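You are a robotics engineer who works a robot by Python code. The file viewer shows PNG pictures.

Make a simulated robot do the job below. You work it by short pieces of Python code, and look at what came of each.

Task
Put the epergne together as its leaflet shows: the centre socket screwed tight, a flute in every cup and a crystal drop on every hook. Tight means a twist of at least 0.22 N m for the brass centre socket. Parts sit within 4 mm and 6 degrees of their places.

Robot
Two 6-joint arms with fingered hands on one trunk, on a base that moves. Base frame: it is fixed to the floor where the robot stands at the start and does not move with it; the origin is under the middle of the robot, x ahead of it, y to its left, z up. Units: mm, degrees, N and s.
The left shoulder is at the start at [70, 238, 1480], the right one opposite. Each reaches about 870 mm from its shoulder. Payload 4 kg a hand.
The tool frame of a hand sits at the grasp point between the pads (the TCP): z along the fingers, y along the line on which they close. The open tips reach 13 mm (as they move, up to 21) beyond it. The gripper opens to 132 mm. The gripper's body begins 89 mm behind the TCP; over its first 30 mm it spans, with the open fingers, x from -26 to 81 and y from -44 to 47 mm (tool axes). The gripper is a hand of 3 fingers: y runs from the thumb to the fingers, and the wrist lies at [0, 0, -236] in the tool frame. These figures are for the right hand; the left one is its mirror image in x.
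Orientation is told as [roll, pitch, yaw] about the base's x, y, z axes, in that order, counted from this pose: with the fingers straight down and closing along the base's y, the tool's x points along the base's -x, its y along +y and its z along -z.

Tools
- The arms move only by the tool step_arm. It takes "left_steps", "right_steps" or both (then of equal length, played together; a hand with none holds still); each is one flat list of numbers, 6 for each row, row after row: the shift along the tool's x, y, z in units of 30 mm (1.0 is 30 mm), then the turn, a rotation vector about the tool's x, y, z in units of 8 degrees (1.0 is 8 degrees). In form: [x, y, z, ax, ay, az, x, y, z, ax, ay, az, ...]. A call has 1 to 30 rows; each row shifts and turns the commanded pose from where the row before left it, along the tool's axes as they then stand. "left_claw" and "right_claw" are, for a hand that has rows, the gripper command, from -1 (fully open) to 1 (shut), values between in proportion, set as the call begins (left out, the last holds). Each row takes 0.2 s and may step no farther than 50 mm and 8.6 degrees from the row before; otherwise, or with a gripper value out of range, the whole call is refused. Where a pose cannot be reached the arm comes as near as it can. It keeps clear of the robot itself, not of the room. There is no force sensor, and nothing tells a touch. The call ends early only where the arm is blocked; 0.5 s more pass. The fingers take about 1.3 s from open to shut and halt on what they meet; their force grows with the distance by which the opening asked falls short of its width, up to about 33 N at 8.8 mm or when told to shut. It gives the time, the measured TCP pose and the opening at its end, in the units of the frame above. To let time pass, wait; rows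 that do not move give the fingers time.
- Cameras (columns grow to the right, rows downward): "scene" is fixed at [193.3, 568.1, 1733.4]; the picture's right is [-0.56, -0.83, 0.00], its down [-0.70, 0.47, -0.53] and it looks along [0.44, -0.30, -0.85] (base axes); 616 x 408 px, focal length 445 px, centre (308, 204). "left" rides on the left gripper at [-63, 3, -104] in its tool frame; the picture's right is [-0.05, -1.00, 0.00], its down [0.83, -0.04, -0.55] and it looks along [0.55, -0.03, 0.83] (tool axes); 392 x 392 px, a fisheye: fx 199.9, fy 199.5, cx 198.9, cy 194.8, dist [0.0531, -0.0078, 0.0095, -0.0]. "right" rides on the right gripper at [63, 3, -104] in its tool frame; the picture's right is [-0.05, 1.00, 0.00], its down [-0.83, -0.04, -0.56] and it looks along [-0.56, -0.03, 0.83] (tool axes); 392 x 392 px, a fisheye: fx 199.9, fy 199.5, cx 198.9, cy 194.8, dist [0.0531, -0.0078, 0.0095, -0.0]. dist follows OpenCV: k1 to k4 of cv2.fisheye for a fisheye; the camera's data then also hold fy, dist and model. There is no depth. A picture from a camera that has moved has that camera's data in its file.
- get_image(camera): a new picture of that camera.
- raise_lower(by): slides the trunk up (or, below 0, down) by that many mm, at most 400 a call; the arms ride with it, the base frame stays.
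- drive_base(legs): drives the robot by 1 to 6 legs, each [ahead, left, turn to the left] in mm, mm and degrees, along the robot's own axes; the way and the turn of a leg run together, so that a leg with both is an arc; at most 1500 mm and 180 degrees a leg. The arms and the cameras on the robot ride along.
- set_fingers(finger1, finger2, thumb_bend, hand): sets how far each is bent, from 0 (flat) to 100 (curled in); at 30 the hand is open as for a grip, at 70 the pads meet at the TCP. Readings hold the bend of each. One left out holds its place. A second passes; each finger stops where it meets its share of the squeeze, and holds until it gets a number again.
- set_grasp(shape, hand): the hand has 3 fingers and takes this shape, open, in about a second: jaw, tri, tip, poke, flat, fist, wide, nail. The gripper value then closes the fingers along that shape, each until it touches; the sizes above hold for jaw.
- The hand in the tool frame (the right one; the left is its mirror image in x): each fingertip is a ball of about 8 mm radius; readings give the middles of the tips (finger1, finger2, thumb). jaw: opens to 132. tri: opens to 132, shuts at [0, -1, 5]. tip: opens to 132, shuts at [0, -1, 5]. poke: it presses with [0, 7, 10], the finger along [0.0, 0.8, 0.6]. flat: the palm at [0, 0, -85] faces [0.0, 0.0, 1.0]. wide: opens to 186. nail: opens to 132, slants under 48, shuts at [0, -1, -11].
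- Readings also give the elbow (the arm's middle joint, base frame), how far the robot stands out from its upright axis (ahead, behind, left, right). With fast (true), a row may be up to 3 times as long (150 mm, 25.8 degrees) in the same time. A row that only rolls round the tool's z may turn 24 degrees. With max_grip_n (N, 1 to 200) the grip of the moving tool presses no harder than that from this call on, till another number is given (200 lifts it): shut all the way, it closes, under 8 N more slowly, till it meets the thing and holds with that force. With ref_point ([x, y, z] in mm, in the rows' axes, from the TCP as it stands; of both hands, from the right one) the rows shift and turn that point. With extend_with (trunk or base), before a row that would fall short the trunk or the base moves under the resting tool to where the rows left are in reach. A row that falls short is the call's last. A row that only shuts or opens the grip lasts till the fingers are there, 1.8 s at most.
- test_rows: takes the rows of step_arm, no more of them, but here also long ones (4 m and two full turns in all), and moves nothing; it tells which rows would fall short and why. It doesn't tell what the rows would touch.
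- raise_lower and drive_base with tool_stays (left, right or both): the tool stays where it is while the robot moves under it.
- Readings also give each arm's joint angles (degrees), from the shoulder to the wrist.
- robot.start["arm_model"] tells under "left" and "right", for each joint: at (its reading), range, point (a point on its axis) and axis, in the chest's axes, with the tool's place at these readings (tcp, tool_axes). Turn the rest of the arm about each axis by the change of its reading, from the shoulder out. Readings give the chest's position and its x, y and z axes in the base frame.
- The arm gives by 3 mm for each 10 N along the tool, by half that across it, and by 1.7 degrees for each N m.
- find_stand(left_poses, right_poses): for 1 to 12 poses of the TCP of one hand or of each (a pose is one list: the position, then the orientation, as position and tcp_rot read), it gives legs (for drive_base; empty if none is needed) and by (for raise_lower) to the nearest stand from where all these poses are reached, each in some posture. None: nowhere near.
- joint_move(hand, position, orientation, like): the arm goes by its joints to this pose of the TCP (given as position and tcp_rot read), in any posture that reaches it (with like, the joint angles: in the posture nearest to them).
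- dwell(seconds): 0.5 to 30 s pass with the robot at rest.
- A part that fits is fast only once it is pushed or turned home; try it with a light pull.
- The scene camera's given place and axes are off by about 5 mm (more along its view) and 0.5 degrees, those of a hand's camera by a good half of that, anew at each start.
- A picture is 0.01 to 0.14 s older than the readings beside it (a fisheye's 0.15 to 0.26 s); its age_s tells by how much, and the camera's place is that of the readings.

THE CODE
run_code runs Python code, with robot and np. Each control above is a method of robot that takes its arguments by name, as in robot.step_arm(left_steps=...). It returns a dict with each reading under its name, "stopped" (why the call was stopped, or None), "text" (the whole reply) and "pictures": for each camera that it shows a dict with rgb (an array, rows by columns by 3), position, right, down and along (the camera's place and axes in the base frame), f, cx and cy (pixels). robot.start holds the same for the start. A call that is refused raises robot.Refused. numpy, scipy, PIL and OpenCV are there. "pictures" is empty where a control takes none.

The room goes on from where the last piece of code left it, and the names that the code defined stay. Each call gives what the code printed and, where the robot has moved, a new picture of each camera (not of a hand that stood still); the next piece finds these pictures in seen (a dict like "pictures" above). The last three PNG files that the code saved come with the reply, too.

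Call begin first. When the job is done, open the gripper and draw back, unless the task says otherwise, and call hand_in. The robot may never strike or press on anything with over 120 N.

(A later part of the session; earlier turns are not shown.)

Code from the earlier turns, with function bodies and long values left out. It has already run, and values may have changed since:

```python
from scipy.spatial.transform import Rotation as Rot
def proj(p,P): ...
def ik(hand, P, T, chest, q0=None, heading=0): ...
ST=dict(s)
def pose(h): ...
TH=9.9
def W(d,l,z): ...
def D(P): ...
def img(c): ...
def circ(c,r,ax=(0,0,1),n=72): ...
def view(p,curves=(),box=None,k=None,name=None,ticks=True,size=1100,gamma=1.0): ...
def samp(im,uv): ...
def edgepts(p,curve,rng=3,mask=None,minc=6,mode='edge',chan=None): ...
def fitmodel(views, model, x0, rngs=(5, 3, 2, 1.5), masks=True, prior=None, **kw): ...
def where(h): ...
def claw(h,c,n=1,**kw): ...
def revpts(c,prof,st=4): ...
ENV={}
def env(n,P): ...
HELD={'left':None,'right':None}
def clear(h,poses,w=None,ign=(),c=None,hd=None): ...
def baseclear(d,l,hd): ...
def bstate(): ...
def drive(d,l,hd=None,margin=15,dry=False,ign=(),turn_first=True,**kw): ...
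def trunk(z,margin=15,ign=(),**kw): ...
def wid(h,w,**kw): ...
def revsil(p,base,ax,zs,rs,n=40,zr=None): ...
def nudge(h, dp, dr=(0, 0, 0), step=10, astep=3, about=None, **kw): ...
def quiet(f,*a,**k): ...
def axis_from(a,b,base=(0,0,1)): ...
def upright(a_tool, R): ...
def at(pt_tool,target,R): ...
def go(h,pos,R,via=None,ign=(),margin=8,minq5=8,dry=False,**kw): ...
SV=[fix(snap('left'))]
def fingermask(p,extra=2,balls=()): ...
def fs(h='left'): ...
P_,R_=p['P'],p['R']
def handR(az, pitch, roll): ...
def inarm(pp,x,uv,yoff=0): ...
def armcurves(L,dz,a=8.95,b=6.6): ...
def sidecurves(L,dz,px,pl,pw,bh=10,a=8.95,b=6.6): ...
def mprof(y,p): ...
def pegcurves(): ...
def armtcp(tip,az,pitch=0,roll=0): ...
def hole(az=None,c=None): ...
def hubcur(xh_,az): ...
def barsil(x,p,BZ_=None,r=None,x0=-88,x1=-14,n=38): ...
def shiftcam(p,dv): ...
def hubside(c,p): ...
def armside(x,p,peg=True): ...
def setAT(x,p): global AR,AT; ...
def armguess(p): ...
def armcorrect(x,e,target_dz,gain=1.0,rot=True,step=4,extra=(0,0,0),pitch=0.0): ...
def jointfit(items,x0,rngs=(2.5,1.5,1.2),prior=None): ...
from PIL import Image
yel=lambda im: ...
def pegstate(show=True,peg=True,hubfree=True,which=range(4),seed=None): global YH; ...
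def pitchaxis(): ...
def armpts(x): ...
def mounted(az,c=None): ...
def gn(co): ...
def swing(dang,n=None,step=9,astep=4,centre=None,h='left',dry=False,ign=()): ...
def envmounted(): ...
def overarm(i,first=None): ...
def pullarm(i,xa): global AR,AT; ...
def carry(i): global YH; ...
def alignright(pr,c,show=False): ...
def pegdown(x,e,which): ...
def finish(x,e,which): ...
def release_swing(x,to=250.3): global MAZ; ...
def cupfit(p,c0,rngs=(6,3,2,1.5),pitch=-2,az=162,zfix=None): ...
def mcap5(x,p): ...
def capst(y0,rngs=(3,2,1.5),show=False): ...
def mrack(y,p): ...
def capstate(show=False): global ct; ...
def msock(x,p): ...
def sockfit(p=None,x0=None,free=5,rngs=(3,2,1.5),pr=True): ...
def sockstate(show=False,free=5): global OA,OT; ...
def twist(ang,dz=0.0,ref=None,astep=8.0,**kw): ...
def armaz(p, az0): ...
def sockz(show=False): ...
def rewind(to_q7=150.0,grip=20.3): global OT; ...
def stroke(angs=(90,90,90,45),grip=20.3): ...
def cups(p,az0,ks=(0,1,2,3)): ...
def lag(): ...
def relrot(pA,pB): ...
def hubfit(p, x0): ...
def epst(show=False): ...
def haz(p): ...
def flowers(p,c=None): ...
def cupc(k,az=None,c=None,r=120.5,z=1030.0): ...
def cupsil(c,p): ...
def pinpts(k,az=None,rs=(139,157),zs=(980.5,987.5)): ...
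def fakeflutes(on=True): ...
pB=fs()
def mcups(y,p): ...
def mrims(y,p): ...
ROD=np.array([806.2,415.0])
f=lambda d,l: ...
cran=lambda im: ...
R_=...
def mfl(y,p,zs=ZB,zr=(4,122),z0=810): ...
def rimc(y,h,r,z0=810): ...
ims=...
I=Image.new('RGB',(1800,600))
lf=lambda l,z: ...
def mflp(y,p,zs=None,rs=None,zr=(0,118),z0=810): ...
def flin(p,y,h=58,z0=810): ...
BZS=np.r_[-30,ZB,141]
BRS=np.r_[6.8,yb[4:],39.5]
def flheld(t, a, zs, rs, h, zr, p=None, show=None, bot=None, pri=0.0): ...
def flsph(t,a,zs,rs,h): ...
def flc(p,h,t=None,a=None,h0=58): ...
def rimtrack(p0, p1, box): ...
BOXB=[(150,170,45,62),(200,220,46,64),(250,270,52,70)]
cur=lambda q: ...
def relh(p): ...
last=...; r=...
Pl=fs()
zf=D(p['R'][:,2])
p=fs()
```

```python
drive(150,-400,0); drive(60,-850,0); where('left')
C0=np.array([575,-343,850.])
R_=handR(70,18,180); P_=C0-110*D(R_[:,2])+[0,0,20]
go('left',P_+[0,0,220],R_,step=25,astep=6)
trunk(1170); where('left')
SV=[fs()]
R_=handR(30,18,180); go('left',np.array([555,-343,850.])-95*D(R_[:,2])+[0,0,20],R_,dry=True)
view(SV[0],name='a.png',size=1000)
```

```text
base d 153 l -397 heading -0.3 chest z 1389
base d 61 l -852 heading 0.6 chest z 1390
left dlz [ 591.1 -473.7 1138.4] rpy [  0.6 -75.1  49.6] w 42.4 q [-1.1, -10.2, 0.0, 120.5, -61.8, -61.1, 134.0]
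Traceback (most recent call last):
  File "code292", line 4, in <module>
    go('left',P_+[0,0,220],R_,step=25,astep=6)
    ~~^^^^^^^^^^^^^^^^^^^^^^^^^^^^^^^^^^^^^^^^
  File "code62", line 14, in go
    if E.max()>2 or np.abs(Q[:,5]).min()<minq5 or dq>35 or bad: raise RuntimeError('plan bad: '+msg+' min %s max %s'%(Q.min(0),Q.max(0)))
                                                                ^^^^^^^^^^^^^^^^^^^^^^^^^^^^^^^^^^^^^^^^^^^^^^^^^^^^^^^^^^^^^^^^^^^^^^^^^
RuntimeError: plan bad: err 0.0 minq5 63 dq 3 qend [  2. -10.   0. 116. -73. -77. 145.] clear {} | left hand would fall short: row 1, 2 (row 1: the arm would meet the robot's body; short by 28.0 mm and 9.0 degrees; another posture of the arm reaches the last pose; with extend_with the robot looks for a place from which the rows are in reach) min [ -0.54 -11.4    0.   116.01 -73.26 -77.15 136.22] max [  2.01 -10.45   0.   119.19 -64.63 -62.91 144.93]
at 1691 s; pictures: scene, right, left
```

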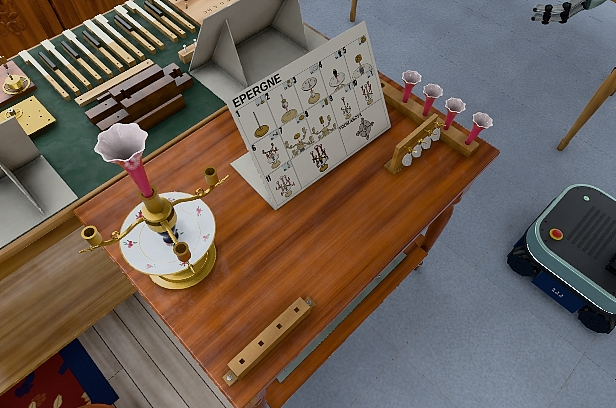

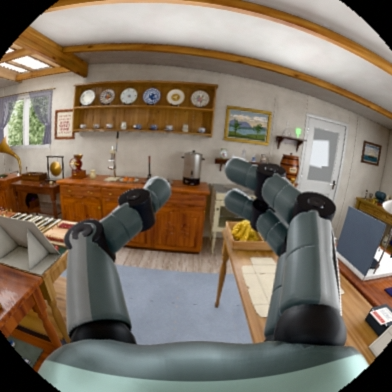

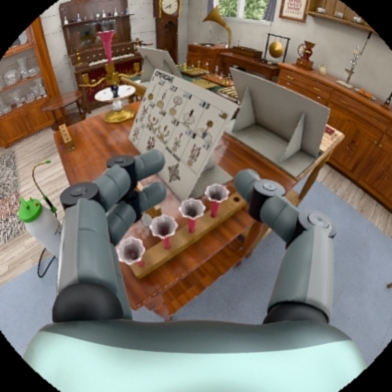

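```python
drive(60,-910,0)
R_=handR(62,18,180); P_=C0-105*D(R_[:,2])+[0,0,20]
go('left',P_+[0,0,220],R_,step=25,astep=6)
trunk(1170); where('left')
SV=[fs()]
R_=handR(30,18,180); go('left',np.array([555,-343,850.])-95*D(R_[:,2])+[0,0,15],R_,step=15)
SV.append(fs()); where('left')
view(SV[0],name='a.png',size=1000); view(SV[1],name='b.png',size=1000)
```

```text
base d 62 l -916 heading -0.3 chest z 1389
base d 62 l -915 heading -0.3 chest z 1173
left dlz [ 528.7 -428.   902.5] rpy [ -0.6 -71.9  62.4] w 42.8 q [-6.2, 17.1, 0.0, 123.5, -47.1, -82.9, 150.3]
Traceback (most recent call last):
  File "code293", line 6, in <module>
    R_=handR(30,18,180); go('left',np.array([555,-343,850.])-95*D(R_[:,2])+[0,0,15],R_,step=15)
                         ~~^^^^^^^^^^^^^^^^^^^^^^^^^^^^^^^^^^^^^^^^^^^^^^^^^^^^^^^^^^^^^^^^^^^^
  File "code62", line 14, in go
    if E.max()>2 or np.abs(Q[:,5]).min()<minq5 or dq>35 or bad: raise RuntimeError('plan bad: '+msg+' min %s max %s'%(Q.min(0),Q.max(0)))
                                                                ^^^^^^^^^^^^^^^^^^^^^^^^^^^^^^^^^^^^^^^^^^^^^^^^^^^^^^^^^^^^^^^^^^^^^^^^^
RuntimeError: plan bad: err 56.7 minq5 74 dq 10 qend [-33.  54.   0. 131. -31. -74. 172.] clear {'flute0': (31.1, 'fing', 2)} | left hand would fall short: row 2, 3 (row 2: joint 6 at its end (1 is at the shoulder); short by 14.0 mm and 6.0 degrees; the last pose is in reach with the trunk moved by 100.0 mm; with extend_with the robot looks for a place from which the rows are in reach) min [-32.69  23.69   0.   125.87 -41.19 -81.85 153.3 ] max [-10.5   53.91   0.   131.38 -27.75 -74.03 172.  ]
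at 1699 s; pictures: scene, right, left
```

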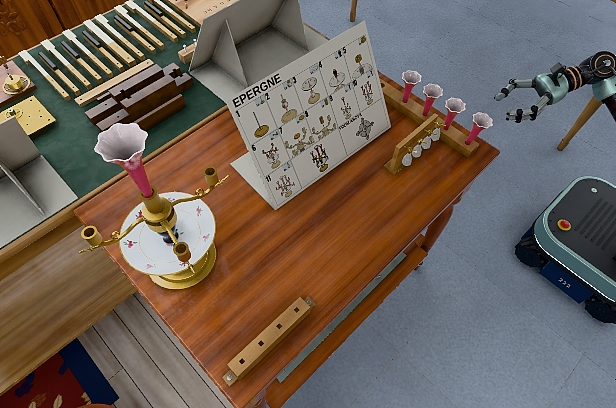

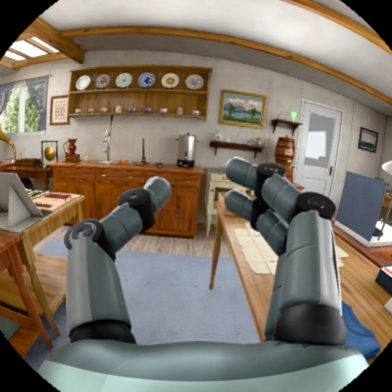

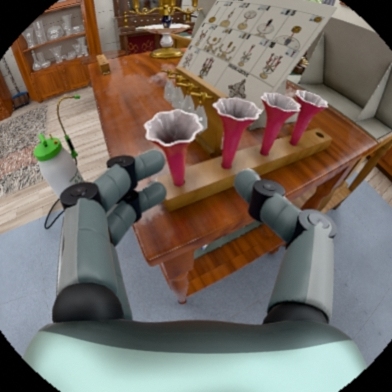

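```python
drive(-40,-890,0)
R_=handR(25,18,180); go('left',np.array([550,-345,850.])-90*D(R_[:,2])+[0,0,10],R_,step=15)
SV.append(fs()); where('left')
for p in SV: p['mask']=fingermask(p)
ZS=np.array([0,20,40,55,68,78.]); RS0=np.array([7.0,8.3,10.3,13,18,24])
ys=fitmodel(SV,lambda y,p:mfl(y,p,zs=ZS,zr=(0,68)),[556,-342,8,4,*RS0],rngs=(10,6,3,2,1.5),chan=cran)
print(axis_from(ys[2],ys[3]))
ims=[view(p,mfl(ys,p,zs=ZS,zr=(-4,76))+[rimc(ys,82,28),rimc(ys,-5,7)],(*proj(p,W(550,-343,855)[None])[0],55),size=750) for p in SV]
I=Image.new('RGB',(1500,750)); [I.paste(m,(750*i,0)) for i,m in enumerate(ims)]; I.save('a.png')
```

```text
base d -39 l -883 heading -0.1 chest z 1171
Traceback (most recent call last):
  File "code294", line 2, in <module>
    R_=handR(25,18,180); go('left',np.array([550,-345,850.])-90*D(R_[:,2])+[0,0,10],R_,step=15)
                         ~~^^^^^^^^^^^^^^^^^^^^^^^^^^^^^^^^^^^^^^^^^^^^^^^^^^^^^^^^^^^^^^^^^^^^
  File "code62", line 14, in go
    if E.max()>2 or np.abs(Q[:,5]).min()<minq5 or dq>35 or bad: raise RuntimeError('plan bad: '+msg+' min %s max %s'%(Q.min(0),Q.max(0)))
                                                                ^^^^^^^^^^^^^^^^^^^^^^^^^^^^^^^^^^^^^^^^^^^^^^^^^^^^^^^^^^^^^^^^^^^^^^^^^
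RuntimeError: plan bad: err 14.1 minq5 54 dq 6 qend [-24.  59.   0. 121. -19. -54. 172.] clear {} | left hand would fall short: row 4 (row 4: joint 6 at its end (1 is at the shoulder); short by 11.0 mm and 9.0 degrees; another posture of the arm reaches the last pose; with extend_with the robot looks for a place from which the rows are in reach) min [-23.69  20.98   0.   120.94 -42.66 -81.22 151.09] max [ -7.95  59.3    0.   125.74 -19.22 -54.36 172.  ]
at 1701 s; pictures: scene, right, left
```

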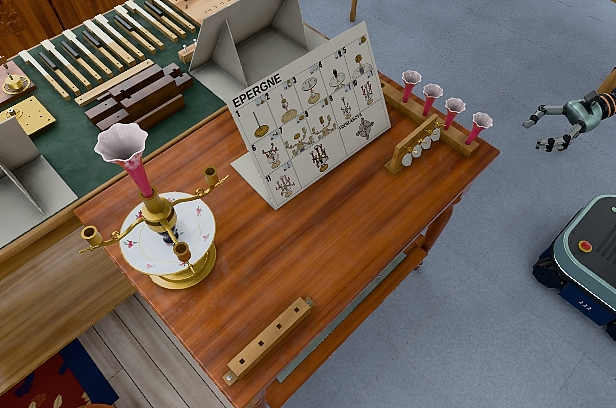

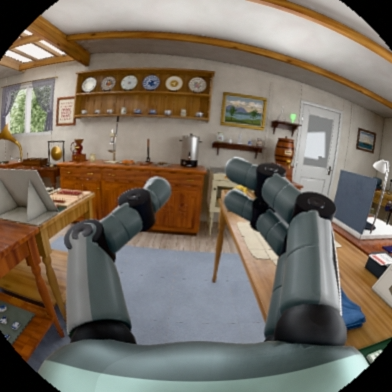

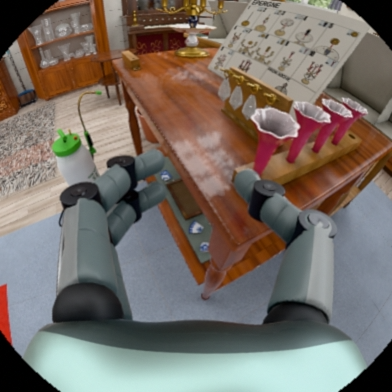

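```python
SV.append(fs())
def beststand(h,poses,ds,ls,zs,hds=(0,),q0=None,ign=(),top=3,w=None,minclear=12):
    res=[]
    for hd in hds:
     for bd in ds:
      for bl in ls:
        if baseclear(bd,bl,hd)<15: continue
        for bz in zs:
            c=W(bd,bl,bz)+Rot.from_euler('z',hd+TH,degrees=True).apply([3,0,0]); q=q0 or [15,15,0,95,-40,-60,130]; Q=[];out=[];ok=True
            for P,R in poses:
                q,e=ik(h,W(*P),R,c,q,hd+TH)
                if e>1: ok=False;break
                Q.append(q); out.append((W(*P),R,q))
            if not ok: continue
            Q=np.array(Q); sc=min((Q[:,1].min()+8)*1.5,172-np.abs(Q[:,6]).max(),(-Q[:,5].max()-10),115+Q[:,5].min(),138-Q[:,3].max(),Q[:,3].min()-20,70-Q[:,1].max(),Q[:,0].min()+30)
            res.append((round(float(sc),1),(bd,bl,hd,bz),Q[0].round(0),Q[-1].round(0),out,c))
    res.sort(key=lambda r:-r[0]); n=0
    for r in res:
        cl={k:v[:2] for k,v in clear(h,r[4],w=w,ign=ign,c=r[5],hd=r[1][2]+TH).items() if v[0]<40}
        if any(v[0]<minclear and v[1]=='arm' for v in cl.values()): continue
        print(r[:4],cl); n+=1
        if n==1: best=r[1]
        if n>=top: break
    return best
G0=np.array([552,-343,850.])
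ps=[(G0-t*D(handR(a,15,180)[:,2])+[0,0,u],handR(a,15,180)) for a,t,u in ((25,90,10),(45,80,0),(45,0,0),(45,0,70))]
beststand('left',ps,(-100,-50,0),(-820,-770,-720),(1070,1120,1170),ign=('flute0',))
```

```text
(19.6, (-100, -820, 0, 1170), array([ -9.,  31.,   0., 116., -23., -48., 145.]), array([ 17.,  15.,   0.,  97., -39., -60., 141.])) {'fluterack': (19.2, 'fing'), 'flute1': (23.4, 'fing')}
(16.0, (-100, -820, 0, 1120), array([ -6.,  37.,   0., 122., -16., -56., 143.]), array([ 20.,  16.,   0., 101., -35., -66., 135.])) {'fluterack': (19.2, 'fing'), 'flute1': (23.4, 'fing')}
(11.3, (-100, -820, 0, 1070), array([ -2.,  43.,   0., 127.,  -9., -63., 143.]), array([ 25.,  17.,   0., 105., -32., -71., 129.])) {'fluterack': (19.2, 'fing'), 'flute1': (23.4, 'fing')}
at 1702 s; pictures: scene
```

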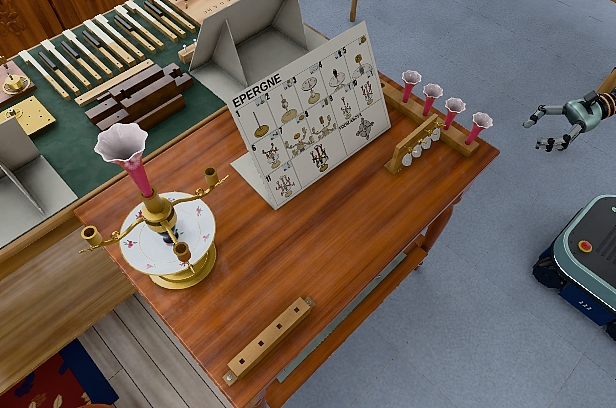

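```python
print(baseclear(-70,-820,0)); drive(-70,-820,0)
R_=handR(25,18,180); go('left',np.array([550,-345,850.])-90*D(R_[:,2])+[0,0,10],R_,step=15)
SV.append(fs()); where('left')
for p in SV: p['mask']=fingermask(p)
ZS=np.array([0,20,40,55,68,78.]); RS0=np.array([7.0,8.3,10.3,13,18,24])
ys=fitmodel(SV,lambda y,p:mfl(y,p,zs=ZS,zr=(0,68)),[556,-342,8,4,*RS0],rngs=(10,6,3,2,1.5),chan=cran)
print(axis_from(ys[2],ys[3]))
ims=[view(p,mfl(ys,p,zs=ZS,zr=(-4,76))+[rimc(ys,82,28),rimc(ys,-5,7)],(*proj(p,W(550,-343,855)[None])[0],55),size=600) for p in SV]
I=Image.new('RGB',(1800,600)); [I.paste(m,(600*i,0)) for i,m in enumerate(ims)]; I.save('a.png')
```

```text
126.00552920606482
base d -69 l -824 heading -0.1 chest z 1171
left dlz [ 470.8 -381.2  887.7] rpy [ -0.3 -71.9  25.4] w 42.8 q [-14.2, 38.3, 0.0, 122.4, -19.1, -53.3, 149.8]
fit [ 548.29 -342.96    3.93    3.62    6.2     8.15    9.79   11.68   16.41   21.17] sd [0.35 0.27 0.5  0.46 0.2  0.13 0.14 0.17 0.36 4.62] n 235 med 0.19
[-0.07 -0.06  1.  ]
at 1705 s; pictures: scene, right, left, a.png
```

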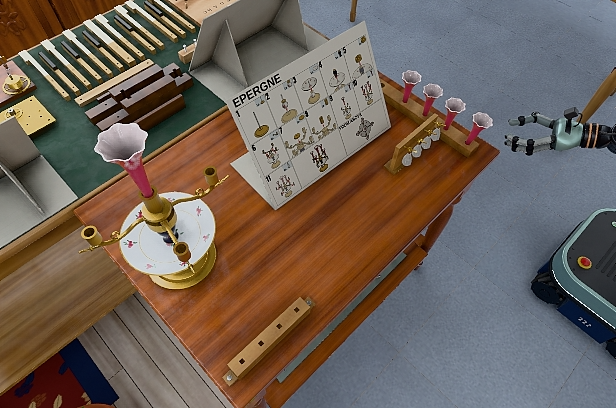

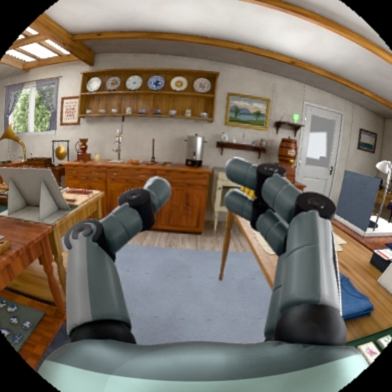

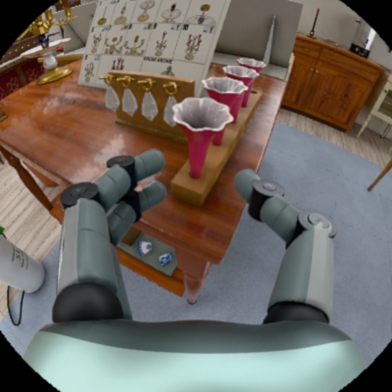

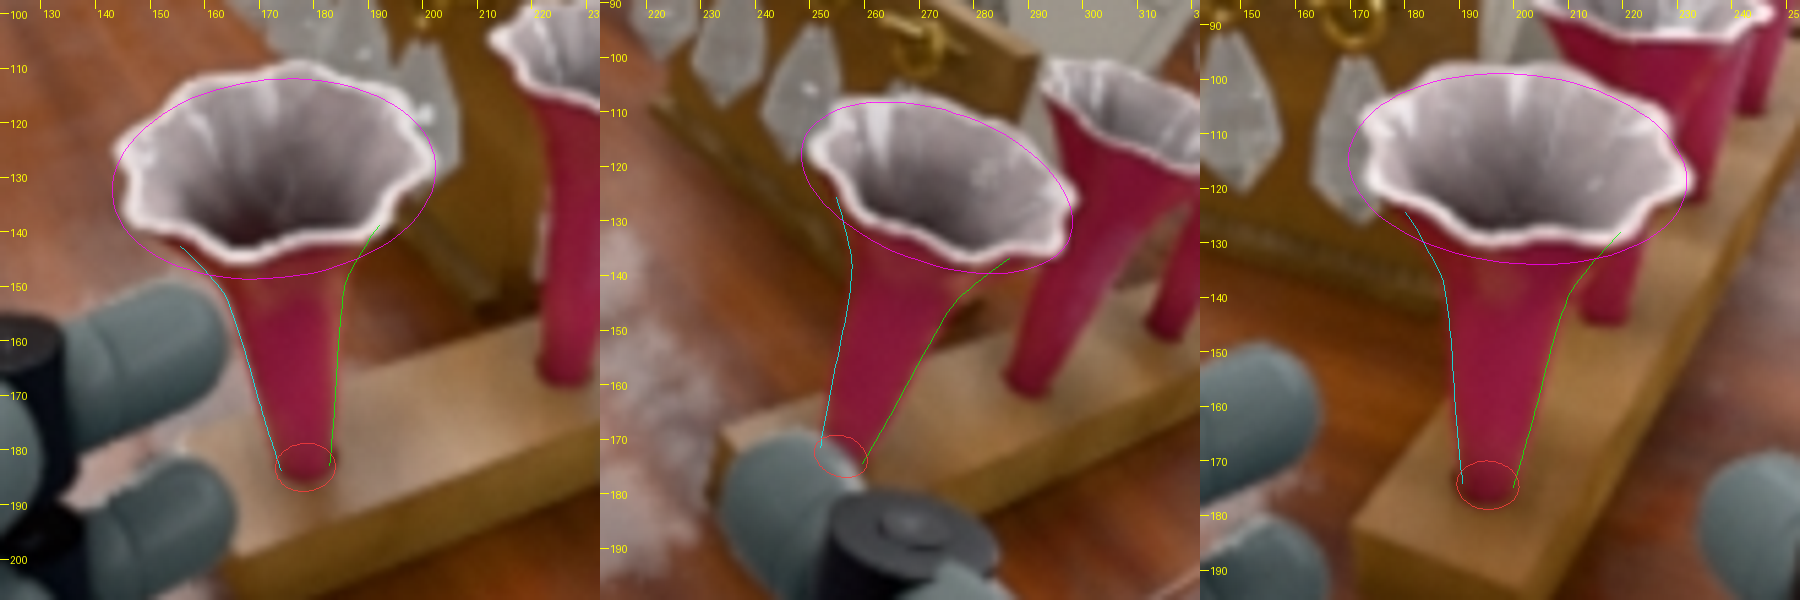

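```python
SZS=np.array([-28,0,20,40,55,68,78,84.]); SRS=np.array([6.3,6.7,8.1,9.8,11.8,16.4,22.5,26.5])
def envflute(name,y):
    ax=axis_from(y[2],y[3]); X=revpts([0,0,0],list(zip(SRS[1:]+0.7,SZS[1:]))); w=np.cross([0,0,1.],ax)
    env(name,Rot.from_rotvec(w).apply(X)+[y[0],y[1],810])
envflute('flute0',ys)
msf=lambda y,p:mflp(y,p,zs=SZS,rs=SRS,zr=(0,70))
def gripframe(y,az,h=40,depth=3.8):
    ax=axis_from(y[2],y[3]); w=np.cross([0,0,1.],ax); R=Rot.from_rotvec(W(*w)).as_matrix()@handR(az,15,180)
    G=np.array([y[0],y[1],810])+h*ax
    return G-D(R@np.array([0,-0.8,depth])),R
wid('left',38)
Pg,Rf=gripframe(ys,43); zf=D(Rf[:,2])
go('left',Pg-55*zf,Rf,via=[(Pg-85*zf,Rf)],step=12)
p=fs(); p['mask']=fingermask(p); SV.append(p)
go('left',Pg,Rf,step=8,ign=('flute0',),dry=True)
y=fitmodel([p],msf,ys[:4],rngs=(4,2,1.5),chan=cran,prior=lambda y:(y[2:]-ys[2:4])*4)
view(p,msf(y,p)+[rimc(y,84,26.5)],(197,150,90),name='a.png',size=900)
```

```text
err 0.0 minq5 48 dq 2 qend [  5.  14.   0.  94. -53. -48. 158.] clear {'fluterack': (19.9, 'fing', 4)}
fit [ 546.66 -344.29    3.21    3.69] sd [0.51 0.37 0.4  0.27] n 92 med 0.12
at 1708 s; pictures: scene, left, a.png
```

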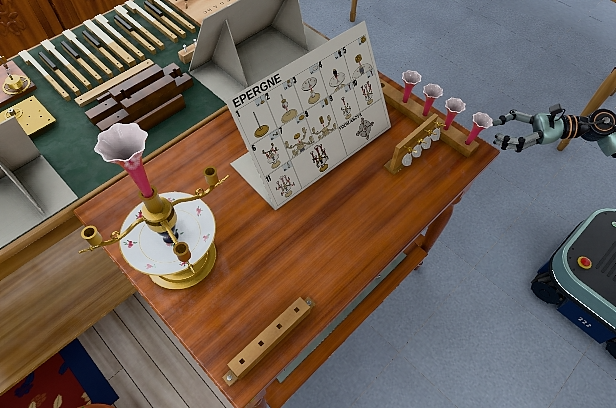

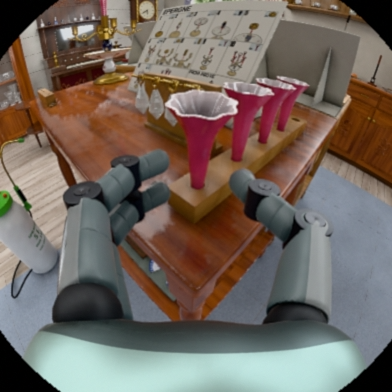

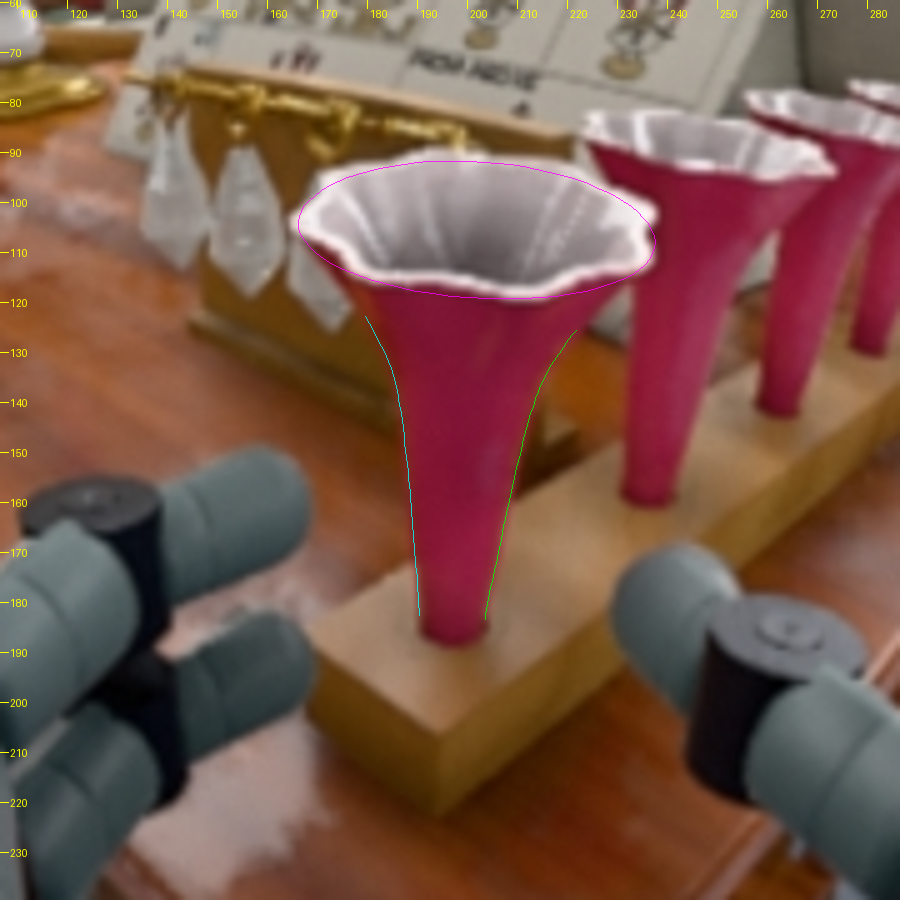

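```python
ys=fitmodel(SV,lambda y,p:mfl(y,p,zs=SZS[1:-1],zr=(0,72)),[*ys[:4],*SRS[1:-1]],rngs=(3,2,1.5),chan=cran)
Pg,Rf=gripframe(ys,43)
go('left',Pg,Rf,step=8,ign=('flute0',))
p=fs(); p['mask']=fingermask(p); SV.append(p)
ys=fitmodel(SV,lambda y,p:mfl(y,p,zs=SZS[1:-1],zr=(0,72)),ys,rngs=(3,2,1.5),chan=cran)
SRS=np.r_[6.3,ys[4:],26.5]
y=fitmodel([p],msf,ys[:4],rngs=(4,2,1.5),chan=cran,prior=lambda y:(y[2:]-ys[2:4])*6)
print(flin(p,ys,40),flin(p,y,40))
view(p,msf(y,p)+[rimc(y,84,26.5)],(197,160,100),name='a.png',size=900)
```

```text
fit [ 548.55 -342.62    2.96    3.52    6.14    8.39   10.03   12.25   17.86   27.54] sd [0.34 0.27 0.6  0.47 0.19 0.09 0.1  0.14 0.4  2.3 ] n 315 med 0.16
fit [ 548.81 -342.57    3.01    3.55    6.35    8.34    9.97   12.33   18.12   28.63] sd [0.3  0.25 0.5  0.4  0.17 0.1  0.11 0.13 0.34 1.42] n 375 med 0.20
fit [ 549.56 -343.02    4.01    3.62] sd [0.41 0.3  0.44 0.32] n 83 med 0.23
(array([-0.44, -1.54,  4.74]), array([-0.97, -0.  , -0.26])) (array([-0.34, -1.94,  4.46]), array([-0.96,  0.01, -0.27]))
at 1710 s; pictures: scene, left, a.png
```

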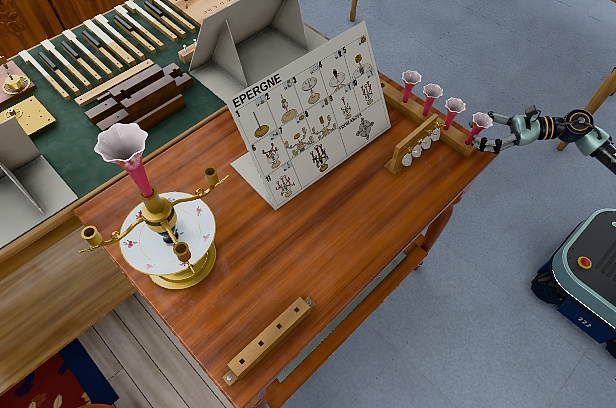

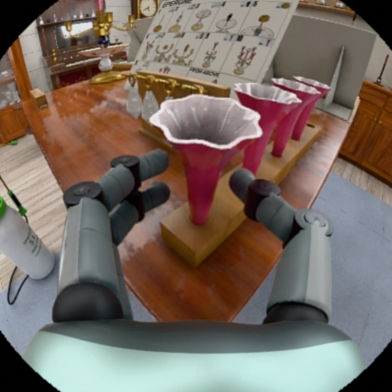

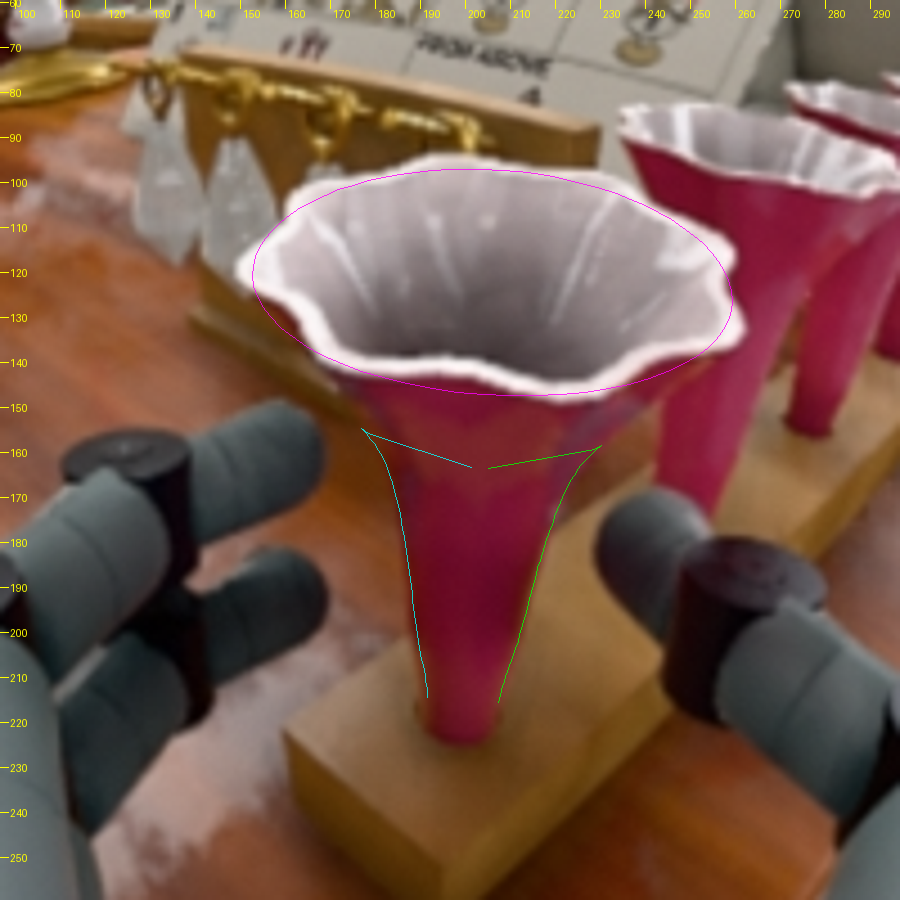

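```python
SRS[-2]=23.5; SRS[-3]=17.5
t,a=flin(p,y,40)
nudge('left',D(p['R']@np.array([0,t[1]+1.0,t[2]-3.9])),step=2)
Pb=fs(); Pb['mask']=fingermask(Pb); y=fitmodel([Pb],lambda y,p:mflp(y,p,zs=SZS,rs=SRS,zr=(0,64)),y,rngs=(3,2,1.5),chan=cran,prior=lambda y:(y[2:]-ys[2:4])*10); FT,FA=flin(Pb,y,40); print(FT,FA)
BOXS=[(178,190,132,158),(198,210,132,160),(218,228,132,160)]
wid('left',27); claw('left',1.0,max_grip_n=5); w0=ST['left_width']; print(w0,ST['left_fingertips'])
p=fs(); print(rimtrack(Pb,p,BOXS))
wid('left',w0-3.6,max_grip_n=14); print(ST['left_width'],ST['left_fingertips'])
p=fs(); print(rimtrack(Pb,p,BOXS))
A=D(p['R']@FA)
for dz in (8,12,22):
    nudge('left',A*dz,step=5); p=fs(); print(rimtrack(Pb,p,BOXS))
A=p['R']@FA
view(p,revsil(p,flc(p,0,h0=40),A,SZS,SRS,n=50,zr=(-26,62))+[circ(flc(p,-26,h0=40),7,A),circ(flc(p,84,h0=40),26.5,A)],(197,175,90),name='a.png',size=900)
```

```text
fit [ 549.11 -341.64    4.7     4.56] sd [0.46 0.4  0.5  0.38] n 89 med 0.25
[-0.88 -1.4   3.31] [-0.96  0.   -0.29]
17.5 [[-11.4, 17.4, 5.5], [11.4, 15.4, 4.8], [0.0, -18.5, 3.3]]
[-1.35, 0.83, -2.03]
17.0 [[-11.5, 16.3, 5.5], [11.4, 15.4, 4.8], [0.3, -17.3, 4.3]]
[-0.19, 3.02, -0.63]
[2.51, 7.12, 0.76]
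[3.85, 8.54, 2.29]
[4.07, 8.88, 2.23]
at 1720 s; pictures: scene, left, a.png
```

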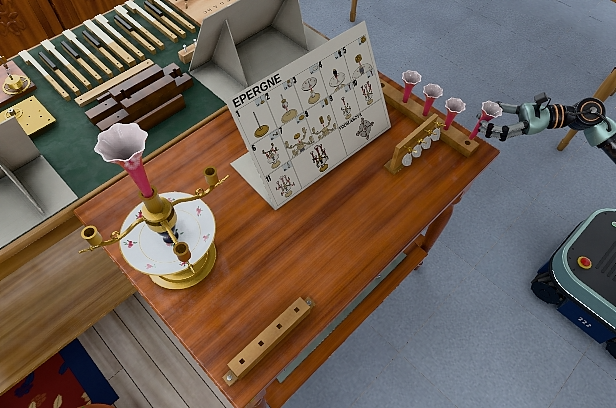

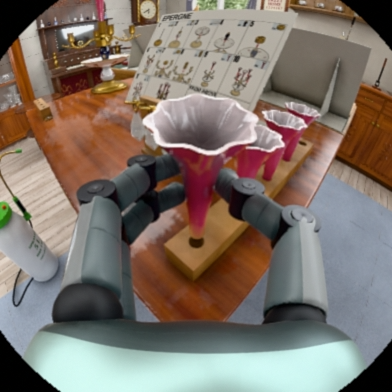

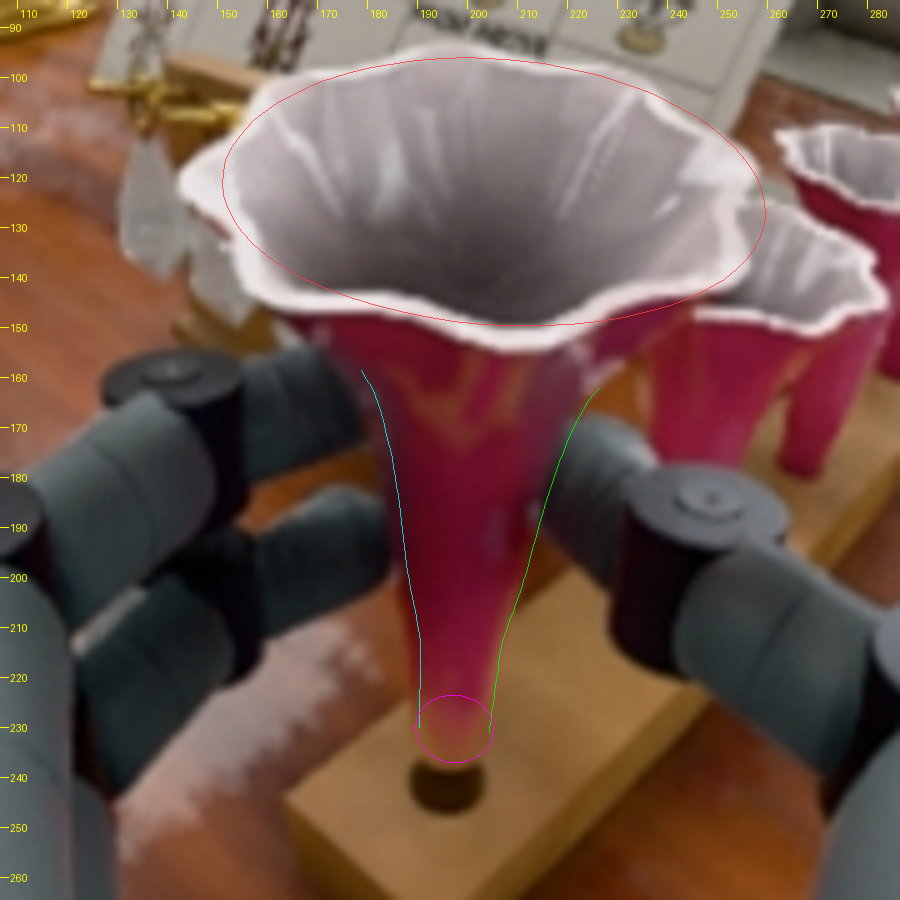

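```python
white=lambda im:im.min(-1)
def wavy(c,ax,prm,phi,ref,n=129,th=None):
    # prm: r0, radial amp, axial amp ; ref: direction for theta=0
    u=ref-(ref@ax)*ax; u=u/np.linalg.norm(u); v=np.cross(ax,u); th=np.linspace(0,2*np.pi,n) if th is None else th
    k=np.cos(8*(th-np.radians(phi)))
    return c+(prm[0]+prm[1]*k)[:,None]*(np.cos(th)[:,None]*u+np.sin(th)[:,None]*v)+(prm[2]*k)[:,None]*ax
def rimscore(p,cv):
    im=white(p['rgb'].astype(float))[...,None]; return samp(im,proj(p,cv)).mean()
axs=W(*axis_from(ys[2],ys[3])); b0=W(ys[0],ys[1],810); ref0=W(1,0,0)
VS=[SV[0],SV[2],SV[3],SV[4]]
sc=[(sum(rimscore(p,wavy(b0+h*axs,axs,[r0,1.5,0],ph,ref0)) for p in VS),ph,h,r0) for ph in range(0,45,3) for h in (83,84,85,86) for r0 in (24,25,26)]
_,ph,h,r0=max(sc); print(ph,h,r0)
mr=lambda x,p:[wavy(W(x[0],x[1],x[2]),axs,x[3:6],x[6],ref0)]
c_=D(b0+h*axs)
xr=fitmodel(VS,mr,[*c_,r0,1.5,0,ph],rngs=(2.5,2,2),chan=white,mode='ridge',minc=12)
print((W(*xr[:3])-b0)@axs, c_)
ims=[view(p,mr(xr,p),(*proj(p,W(*xr[:3])[None])[0],62),size=600) for p in VS[1:]]
I=Image.new('RGB',(1800,600)); [I.paste(m,(600*i,0)) for i,m in enumerate(ims)]; I.save('a.png')
```

```text
12 84 25
fit [ 542.83 -348.89  894.42   24.97    1.31   -0.26   12.24] sd [0.14 0.14 0.09 0.06 0.07 0.06 0.36] n 499 med 0.44
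84.84664803223319 [ 544.41 -347.77  893.72]
at 1720 s; pictures: a.png
```

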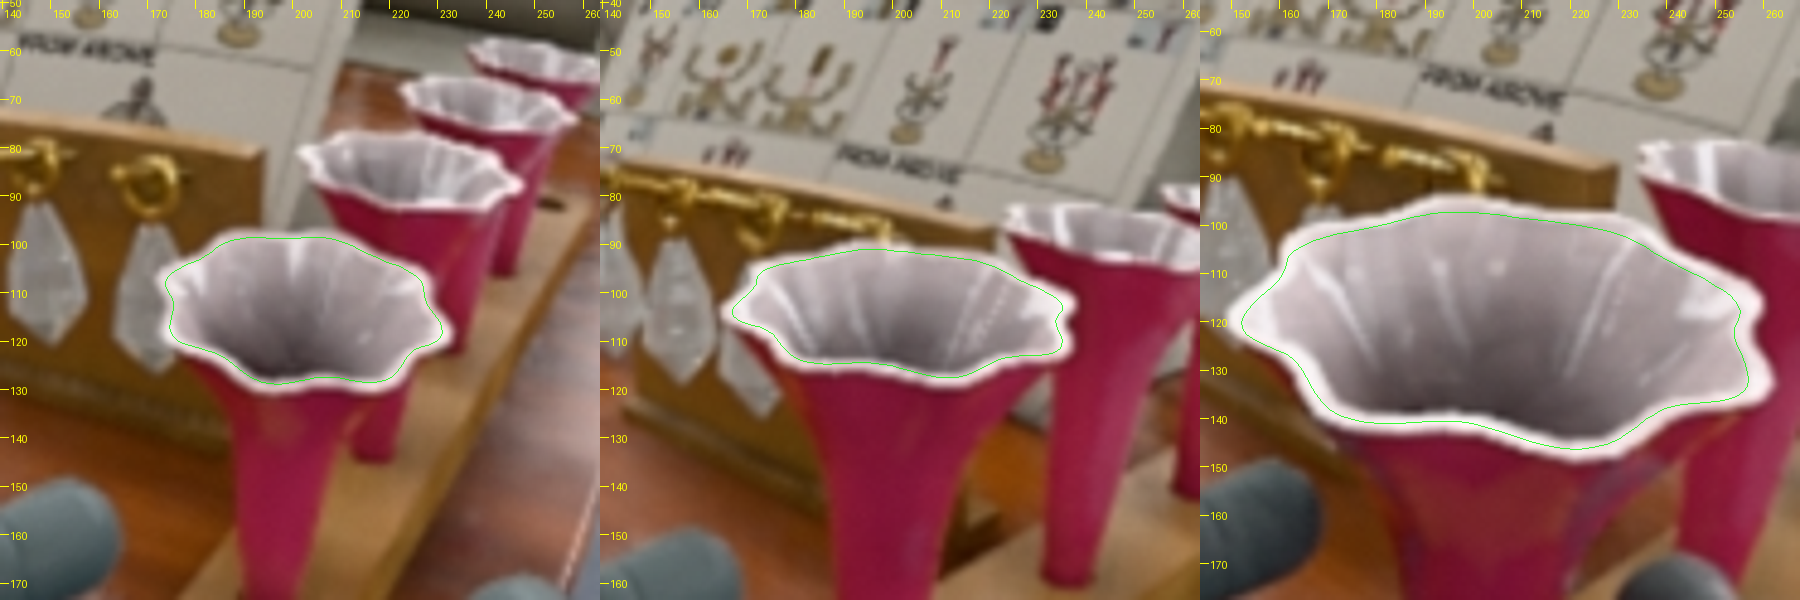

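```python
def wavysil(p,c,ax,prm,phi,ref,rho=0.8):
    C=wavy(c,ax,prm,phi,ref); T_=np.gradient(C,axis=0); N=np.cross(T_,C-p['position']); N/=np.linalg.norm(N,axis=1)[:,None]
    sg=np.sign(np.sum(((C-c)*N).sum(1))); return C+sg*rho*N
def mr(x,p): return [wavysil(p,W(x[0],x[1],x[2]),W(*axis_from(x[7],x[8])),x[3:6],x[6],ref0)]
for mode in('pos','neg'):
    e,n,ok=edgepts(VS[3],mr(np.r_[xr[:7],ys[2:4]],VS[3])[0],2.5,chan=white,mode=mode,minc=10); print(mode,ok.sum())
xr2=fitmodel(VS,mr,np.r_[xr[:7],ys[2:4]],rngs=(2.5,2,1.5),chan=white,mode='neg',minc=10)
xr3=fitmodel(VS,mr,np.r_[xr[:7],ys[2:4]],rngs=(2.5,2,1.5),chan=white,mode='pos',minc=10)
ims=[view(p,mr(xr2,p)+mr(xr3,p),(*proj(p,W(*xr[:3])[None])[0],62),size=600) for p in VS[1:]]
I=Image.new('RGB',(1800,600)); [I.paste(m,(600*i,0)) for i,m in enumerate(ims)]; I.save('a.png')
```

```text
pos 114
neg 53
fit [ 542.7  -349.    894.77   22.61    1.39   -0.08   12.18    3.07    3.42] sd [0.16 0.16 0.1  0.08 0.08 0.06 0.41 0.19 0.19] n 392 med 0.35
fit [ 542.78 -349.03  894.84   25.64    1.45    0.04   11.67    3.85    3.83] sd [0.14 0.12 0.08 0.07 0.06 0.07 0.37 0.19 0.16] n 512 med 0.36
at 1720 s; pictures: a.png
```

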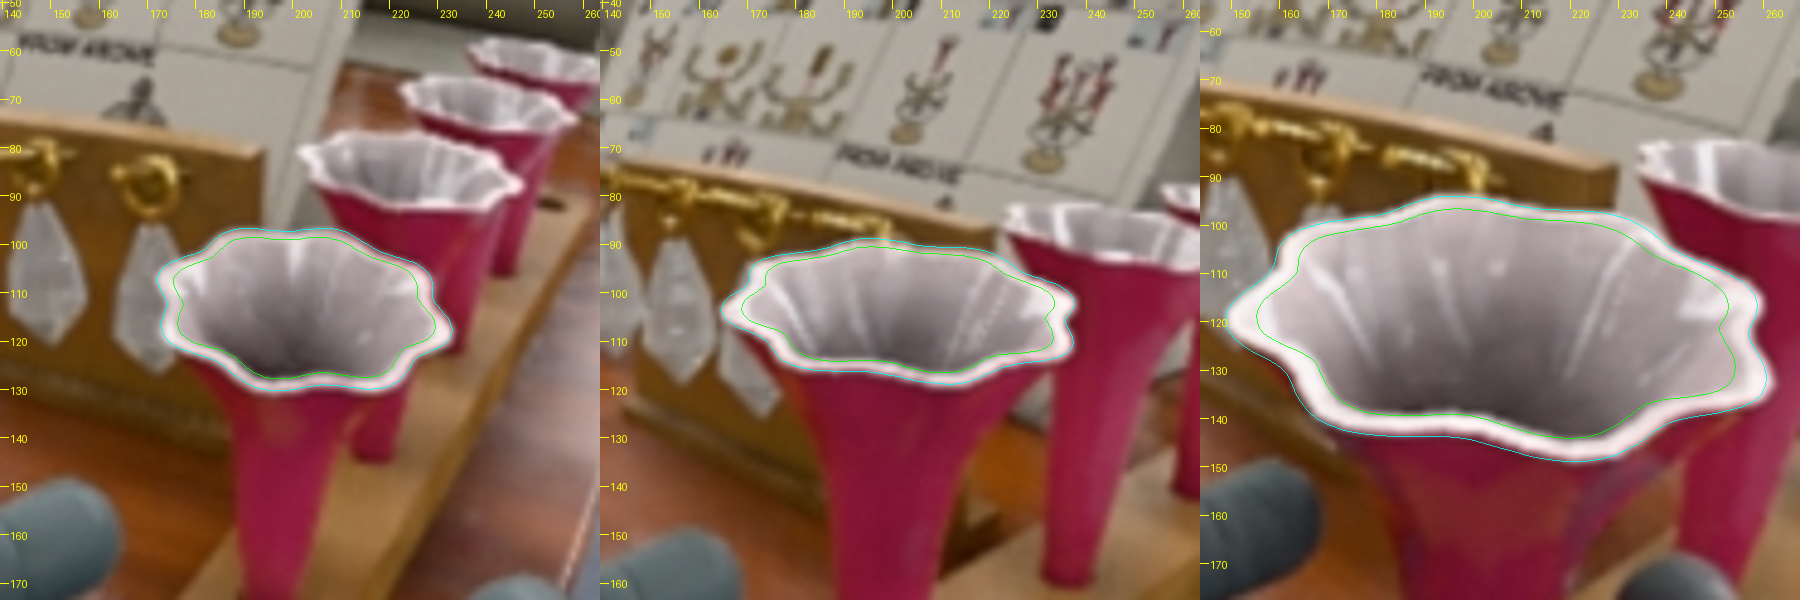

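```python
WP=[25.64,1.45,0.0]; LS=113.0; HR=85.3
def rimfit(p,c,a,phi=None,prm=None,rngs=(4,2.5,1.5),ref=None,verbose=False):
    # c,a: world rim centre and axis guess
    prm=WP if prm is None else prm; ref=p['R'][:,1] if ref is None else ref
    u=np.cross(a,[0,1,0.]); u/=np.linalg.norm(u); v=np.cross(a,u)
    def geo(x):
        ax=a+np.radians(x[3])*u+np.radians(x[4])*v; return c+x[:3],ax/np.linalg.norm(ax)
    m=lambda x,p:[wavysil(p,*geo(x),prm,x[5],ref)]
    q=dict(p); q['mask']=np.full((392,392),255,np.uint8) if p.get('rmask') is None else p['rmask']; x=np.zeros(6)
    if phi is None:
        x=quiet(fitmodel,[q],lambda x,p:[wavysil(p,*geo(x),[prm[0],0,0],0,ref)],x,rngs=(9,6),chan=white,mode='pos',minc=10,prior=lambda x:np.r_[x[3:5]*1.5,x[5]])
        best=None
        for ph in range(0,45,3):
            x[5]=ph; cv=m(x,p)[0]; e,n,ok=edgepts(p,cv,5,chan=white,mode='pos',minc=10); s_=np.minimum(np.abs(((proj(p,cv)-e)*n).sum(1)),3)[ok].mean()
            if best is None or s_<best[0]: best=(s_,ph)
        x[5]=best[1]
    else: x[5]=phi
    x=quiet(fitmodel,[q],m,x,rngs=rngs,chan=white,mode='pos',minc=10)
    cv=m(x,p)[0]; e,n,ok=edgepts(p,cv,1.5,chan=white,mode='pos',minc=10); good=int((ok&(np.abs(((proj(p,cv)-e)*n).sum(1))<0.6)).sum())
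    return (*geo(x),x[5],good,cv)
FS={}
def sfheld(p=None,show=None,search=False):
    p=p or fs()
    c,a,ph,good,cv=rimfit(p,p['P']+p['R']@FS['c'],p['R']@FS['a'],None if search else FS['ph'])
    t=p['R'].T@(c-p['P']); at_=p['R'].T@a
    print('rim in hand',t.round(2),'moved',(t-FS['c']).round(2),'grip pt',(t-(HR-40)*at_).round(1),'tilt',np.degrees(D(a)[:2]).round(1),'bottom',D(c-LS*a).round(1),'good',good)
    FS.update(c=t,a=at_,ph=ph)
    if show is not None: view(p,[cv,circ(c-LS*a,7,a)]+revsil(p,c-HR*a,a,SZS,SRS,n=50,zr=(-26,60))+show,(197,175,90),name='a.png',size=900)
    return p,c,a
FS.update(c=FT+(HR-40)*FA,a=FA,ph=0)
_=sfheld(Pb,search=True); _=sfheld(p,show=[],search=True)
```

```text
rim in hand [-44.11  -1.35  -9.64] moved [ 0.12 -0.05  0.18] grip pt [-0.5 -1.3  2.5] tilt [-3.6 -3.8] bottom [ 549.5 -340.8  782.1] good 126
rim in hand [-43.54   0.71 -12.19] moved [ 0.56  2.06 -2.55] grip pt [-0.4  0.1  1.6] tilt [-5.8 -4.6] bottom [ 546.9 -343.8  824.8] good 122
at 1720 s; pictures: a.png
```

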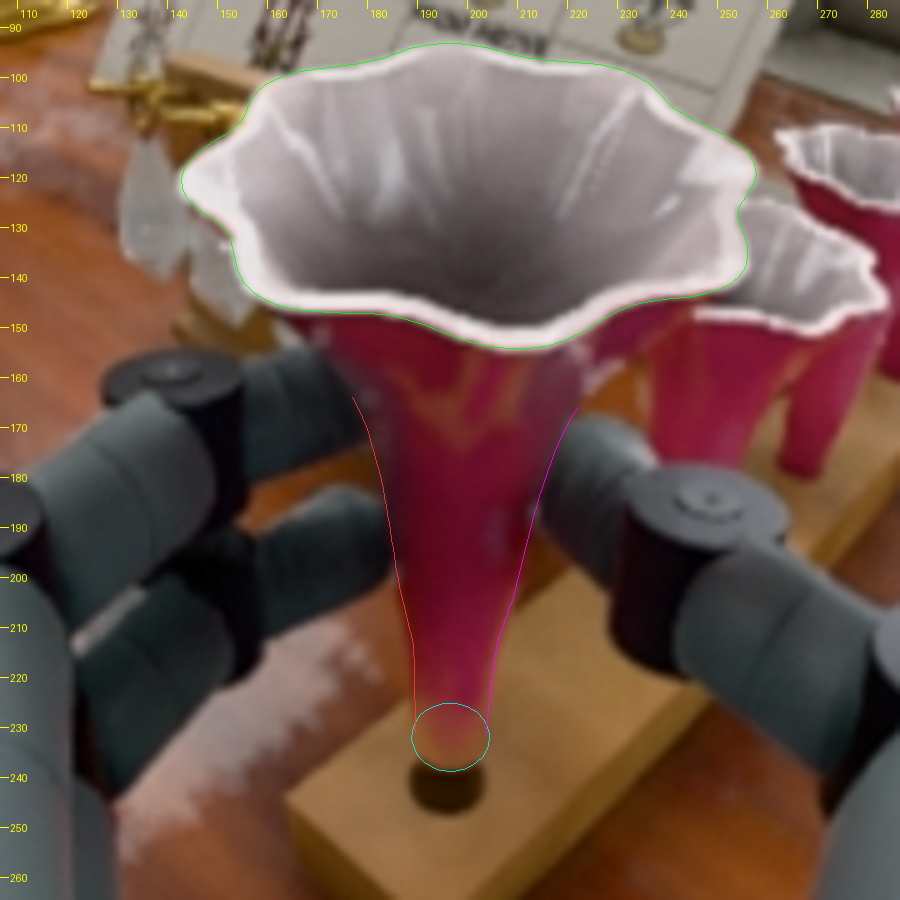

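```python
ENV.pop('flute0')
def setheld_s(): HELD['left']=flsph(FS['c'],FS['a'],SZS,SRS,HR)
def Rflute(az): return upright(FS['a'],handR(az,15,180))
def tcpfl(bottom,R): return at(FS['c']-LS*FS['a'],bottom,R)
setheld_s()
nudge('left',(-8,-8,25),step=6)
R_=Rflute(48); go('left',D(pose('left')[0])+[0,0,30],R_,step=8,astep=3)
_=sfheld(); setheld_s()
C=cupc(2,r=120.3,z=1029.4); print(C)
for az in (50,57,65):
    R_=Rflute(az); ps=[(tcpfl(C+[0,0,u],R_),R_) for u in (40,0,-27)]+[(tcpfl(C+[0,0,-27],R_)-70*D(R_[:,2]),R_)]
    h_=HELD['left']; HELD['left']=None
    print(az); beststand('left',ps,(200,228),(-160,-110,-60,-10),(1250,1320,1390),w=38,top=2); HELD['left']=h_
```

```text
rim in hand [-43.55   0.7  -12.55] moved [-0.01 -0.01 -0.36] grip pt [-0.4 -0.   1.2] tilt [ 0.  -0.2] bottom [ 532.3 -357.7  878. ] good 123
[ 924.91  395.5  1029.4 ]
50
(36.6, (228, -160, 0, 1250), array([ 40.,  23.,   0.,  86., -27., -71., 129.]), array([ 28.,  18.,   0.,  99., -33., -75., 131.])) {'f4': (19.7, 'fing'), 'm2': (25.9, 'fing'), 'socket': (31.3, 'fing')}
(35.9, (200, -160, 0, 1250), array([ 45.,  20.,   0.,  78., -30., -67., 129.]), array([ 32.,  16.,   0.,  92., -35., -71., 131.])) {'f4': (19.7, 'fing'), 'm2': (25.9, 'fing'), 'socket': (31.3, 'fing')}
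57
(30.6, (228, -160, 0, 1250), array([ 43.,  19.,   0.,  81., -37., -73., 133.]), array([ 33.,  12.,   0.,  93., -43., -76., 134.])) {'f4': (22.6, 'fing'), 'm2': (25.8, 'fing'), 'socket': (36.1, 'fing')}
(28.5, (200, -160, 0, 1250), array([ 48.,  17.,   0.,  72., -40., -70., 134.]), array([ 37.,  11.,   0.,  85., -45., -73., 136.])) {'f4': (22.6, 'fing'), 'm2': (25.8, 'fing'), 'socket': (36.1, 'fing')}
65
(23.7, (228, -160, 0, 1250), array([ 48.,  15.,   0.,  74., -47., -76., 138.]), array([ 38.,   8.,   0.,  84., -54., -79., 140.])) {'m2': (25.9, 'fing'), 'f4': (27.8, 'fing')}
(22.4, (200, -160, 0, 1250), array([ 53.,  13.,   0.,  63., -50., -73., 142.]), array([ 43.,   7.,   0.,  75., -55., -76., 143.])) {'m2': (25.9, 'fing'), 'f4': (27.8, 'fing')}
at 1723 s; pictures: scene, left
```

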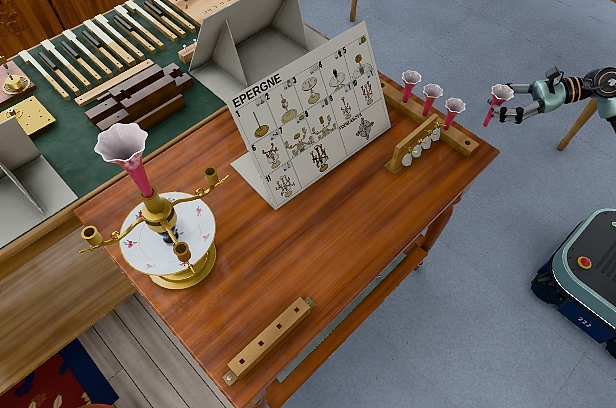

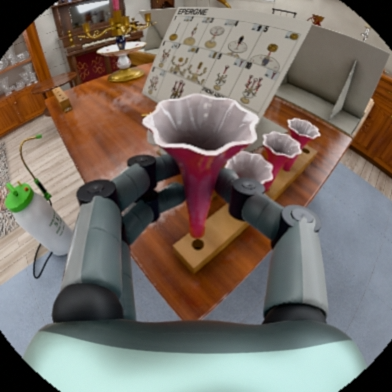

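```python
nudge('left',(0,0,60),step=10)
trunk(1320)
drive(150,-560,0); drive(222,-270,0)
_=sfheld(); setheld_s(); R_=Rflute(57)
Pp=tcpfl(C+[0,0,45],R_)-40*D(R_[:,2])*[1,1,0]
go('left',Pp+[0,-60,0],R_,step=10,astep=3)
drive(222,-160,0,tool_stays='left') if False else None
where('left'); print(Pp)
b=bstate(); drive(222,b[1]+60,0); where('left')
go('left',tcpfl(C+[0,0,25],R_),R_,dry=True)
```

```text
base d -69 l -824 heading -0.1 chest z 1319
base d 144 l -560 heading 0.1 chest z 1319
base d 225 l -271 heading -0.2 chest z 1319
rim in hand [-43.74   0.54 -11.76] moved [-0.19 -0.17  0.8 ] grip pt [-0.4 -0.2  1.3] tilt [0.6 0.4] bottom [ 828.1  192.5 1083.2] good 121
left dlz [ 902.6  303.8 1143.4] rpy [  3.6 -73.   53.4] w 17.0 q [34.5, 22.3, 0.0, 82.5, -35.6, -68.8, 139.4]
[ 903.27  362.22 1142.13]
base d 217 l -213 heading -0.4 chest z 1319
left dlz [ 897.6  366.1 1140.7] rpy [  3.6 -73.   53.7] w 17.0 q [34.5, 22.3, 0.0, 82.5, -35.6, -68.7, 139.4]
err 0.0 minq5 61 dq 3 qend [ 39.  23.   0.  70. -37. -61. 144.] clear {'f4': (27.0, 'fing', 0), 'm2': (28.3, 'held', 3)}
at 1737 s; pictures: scene, right, left
```

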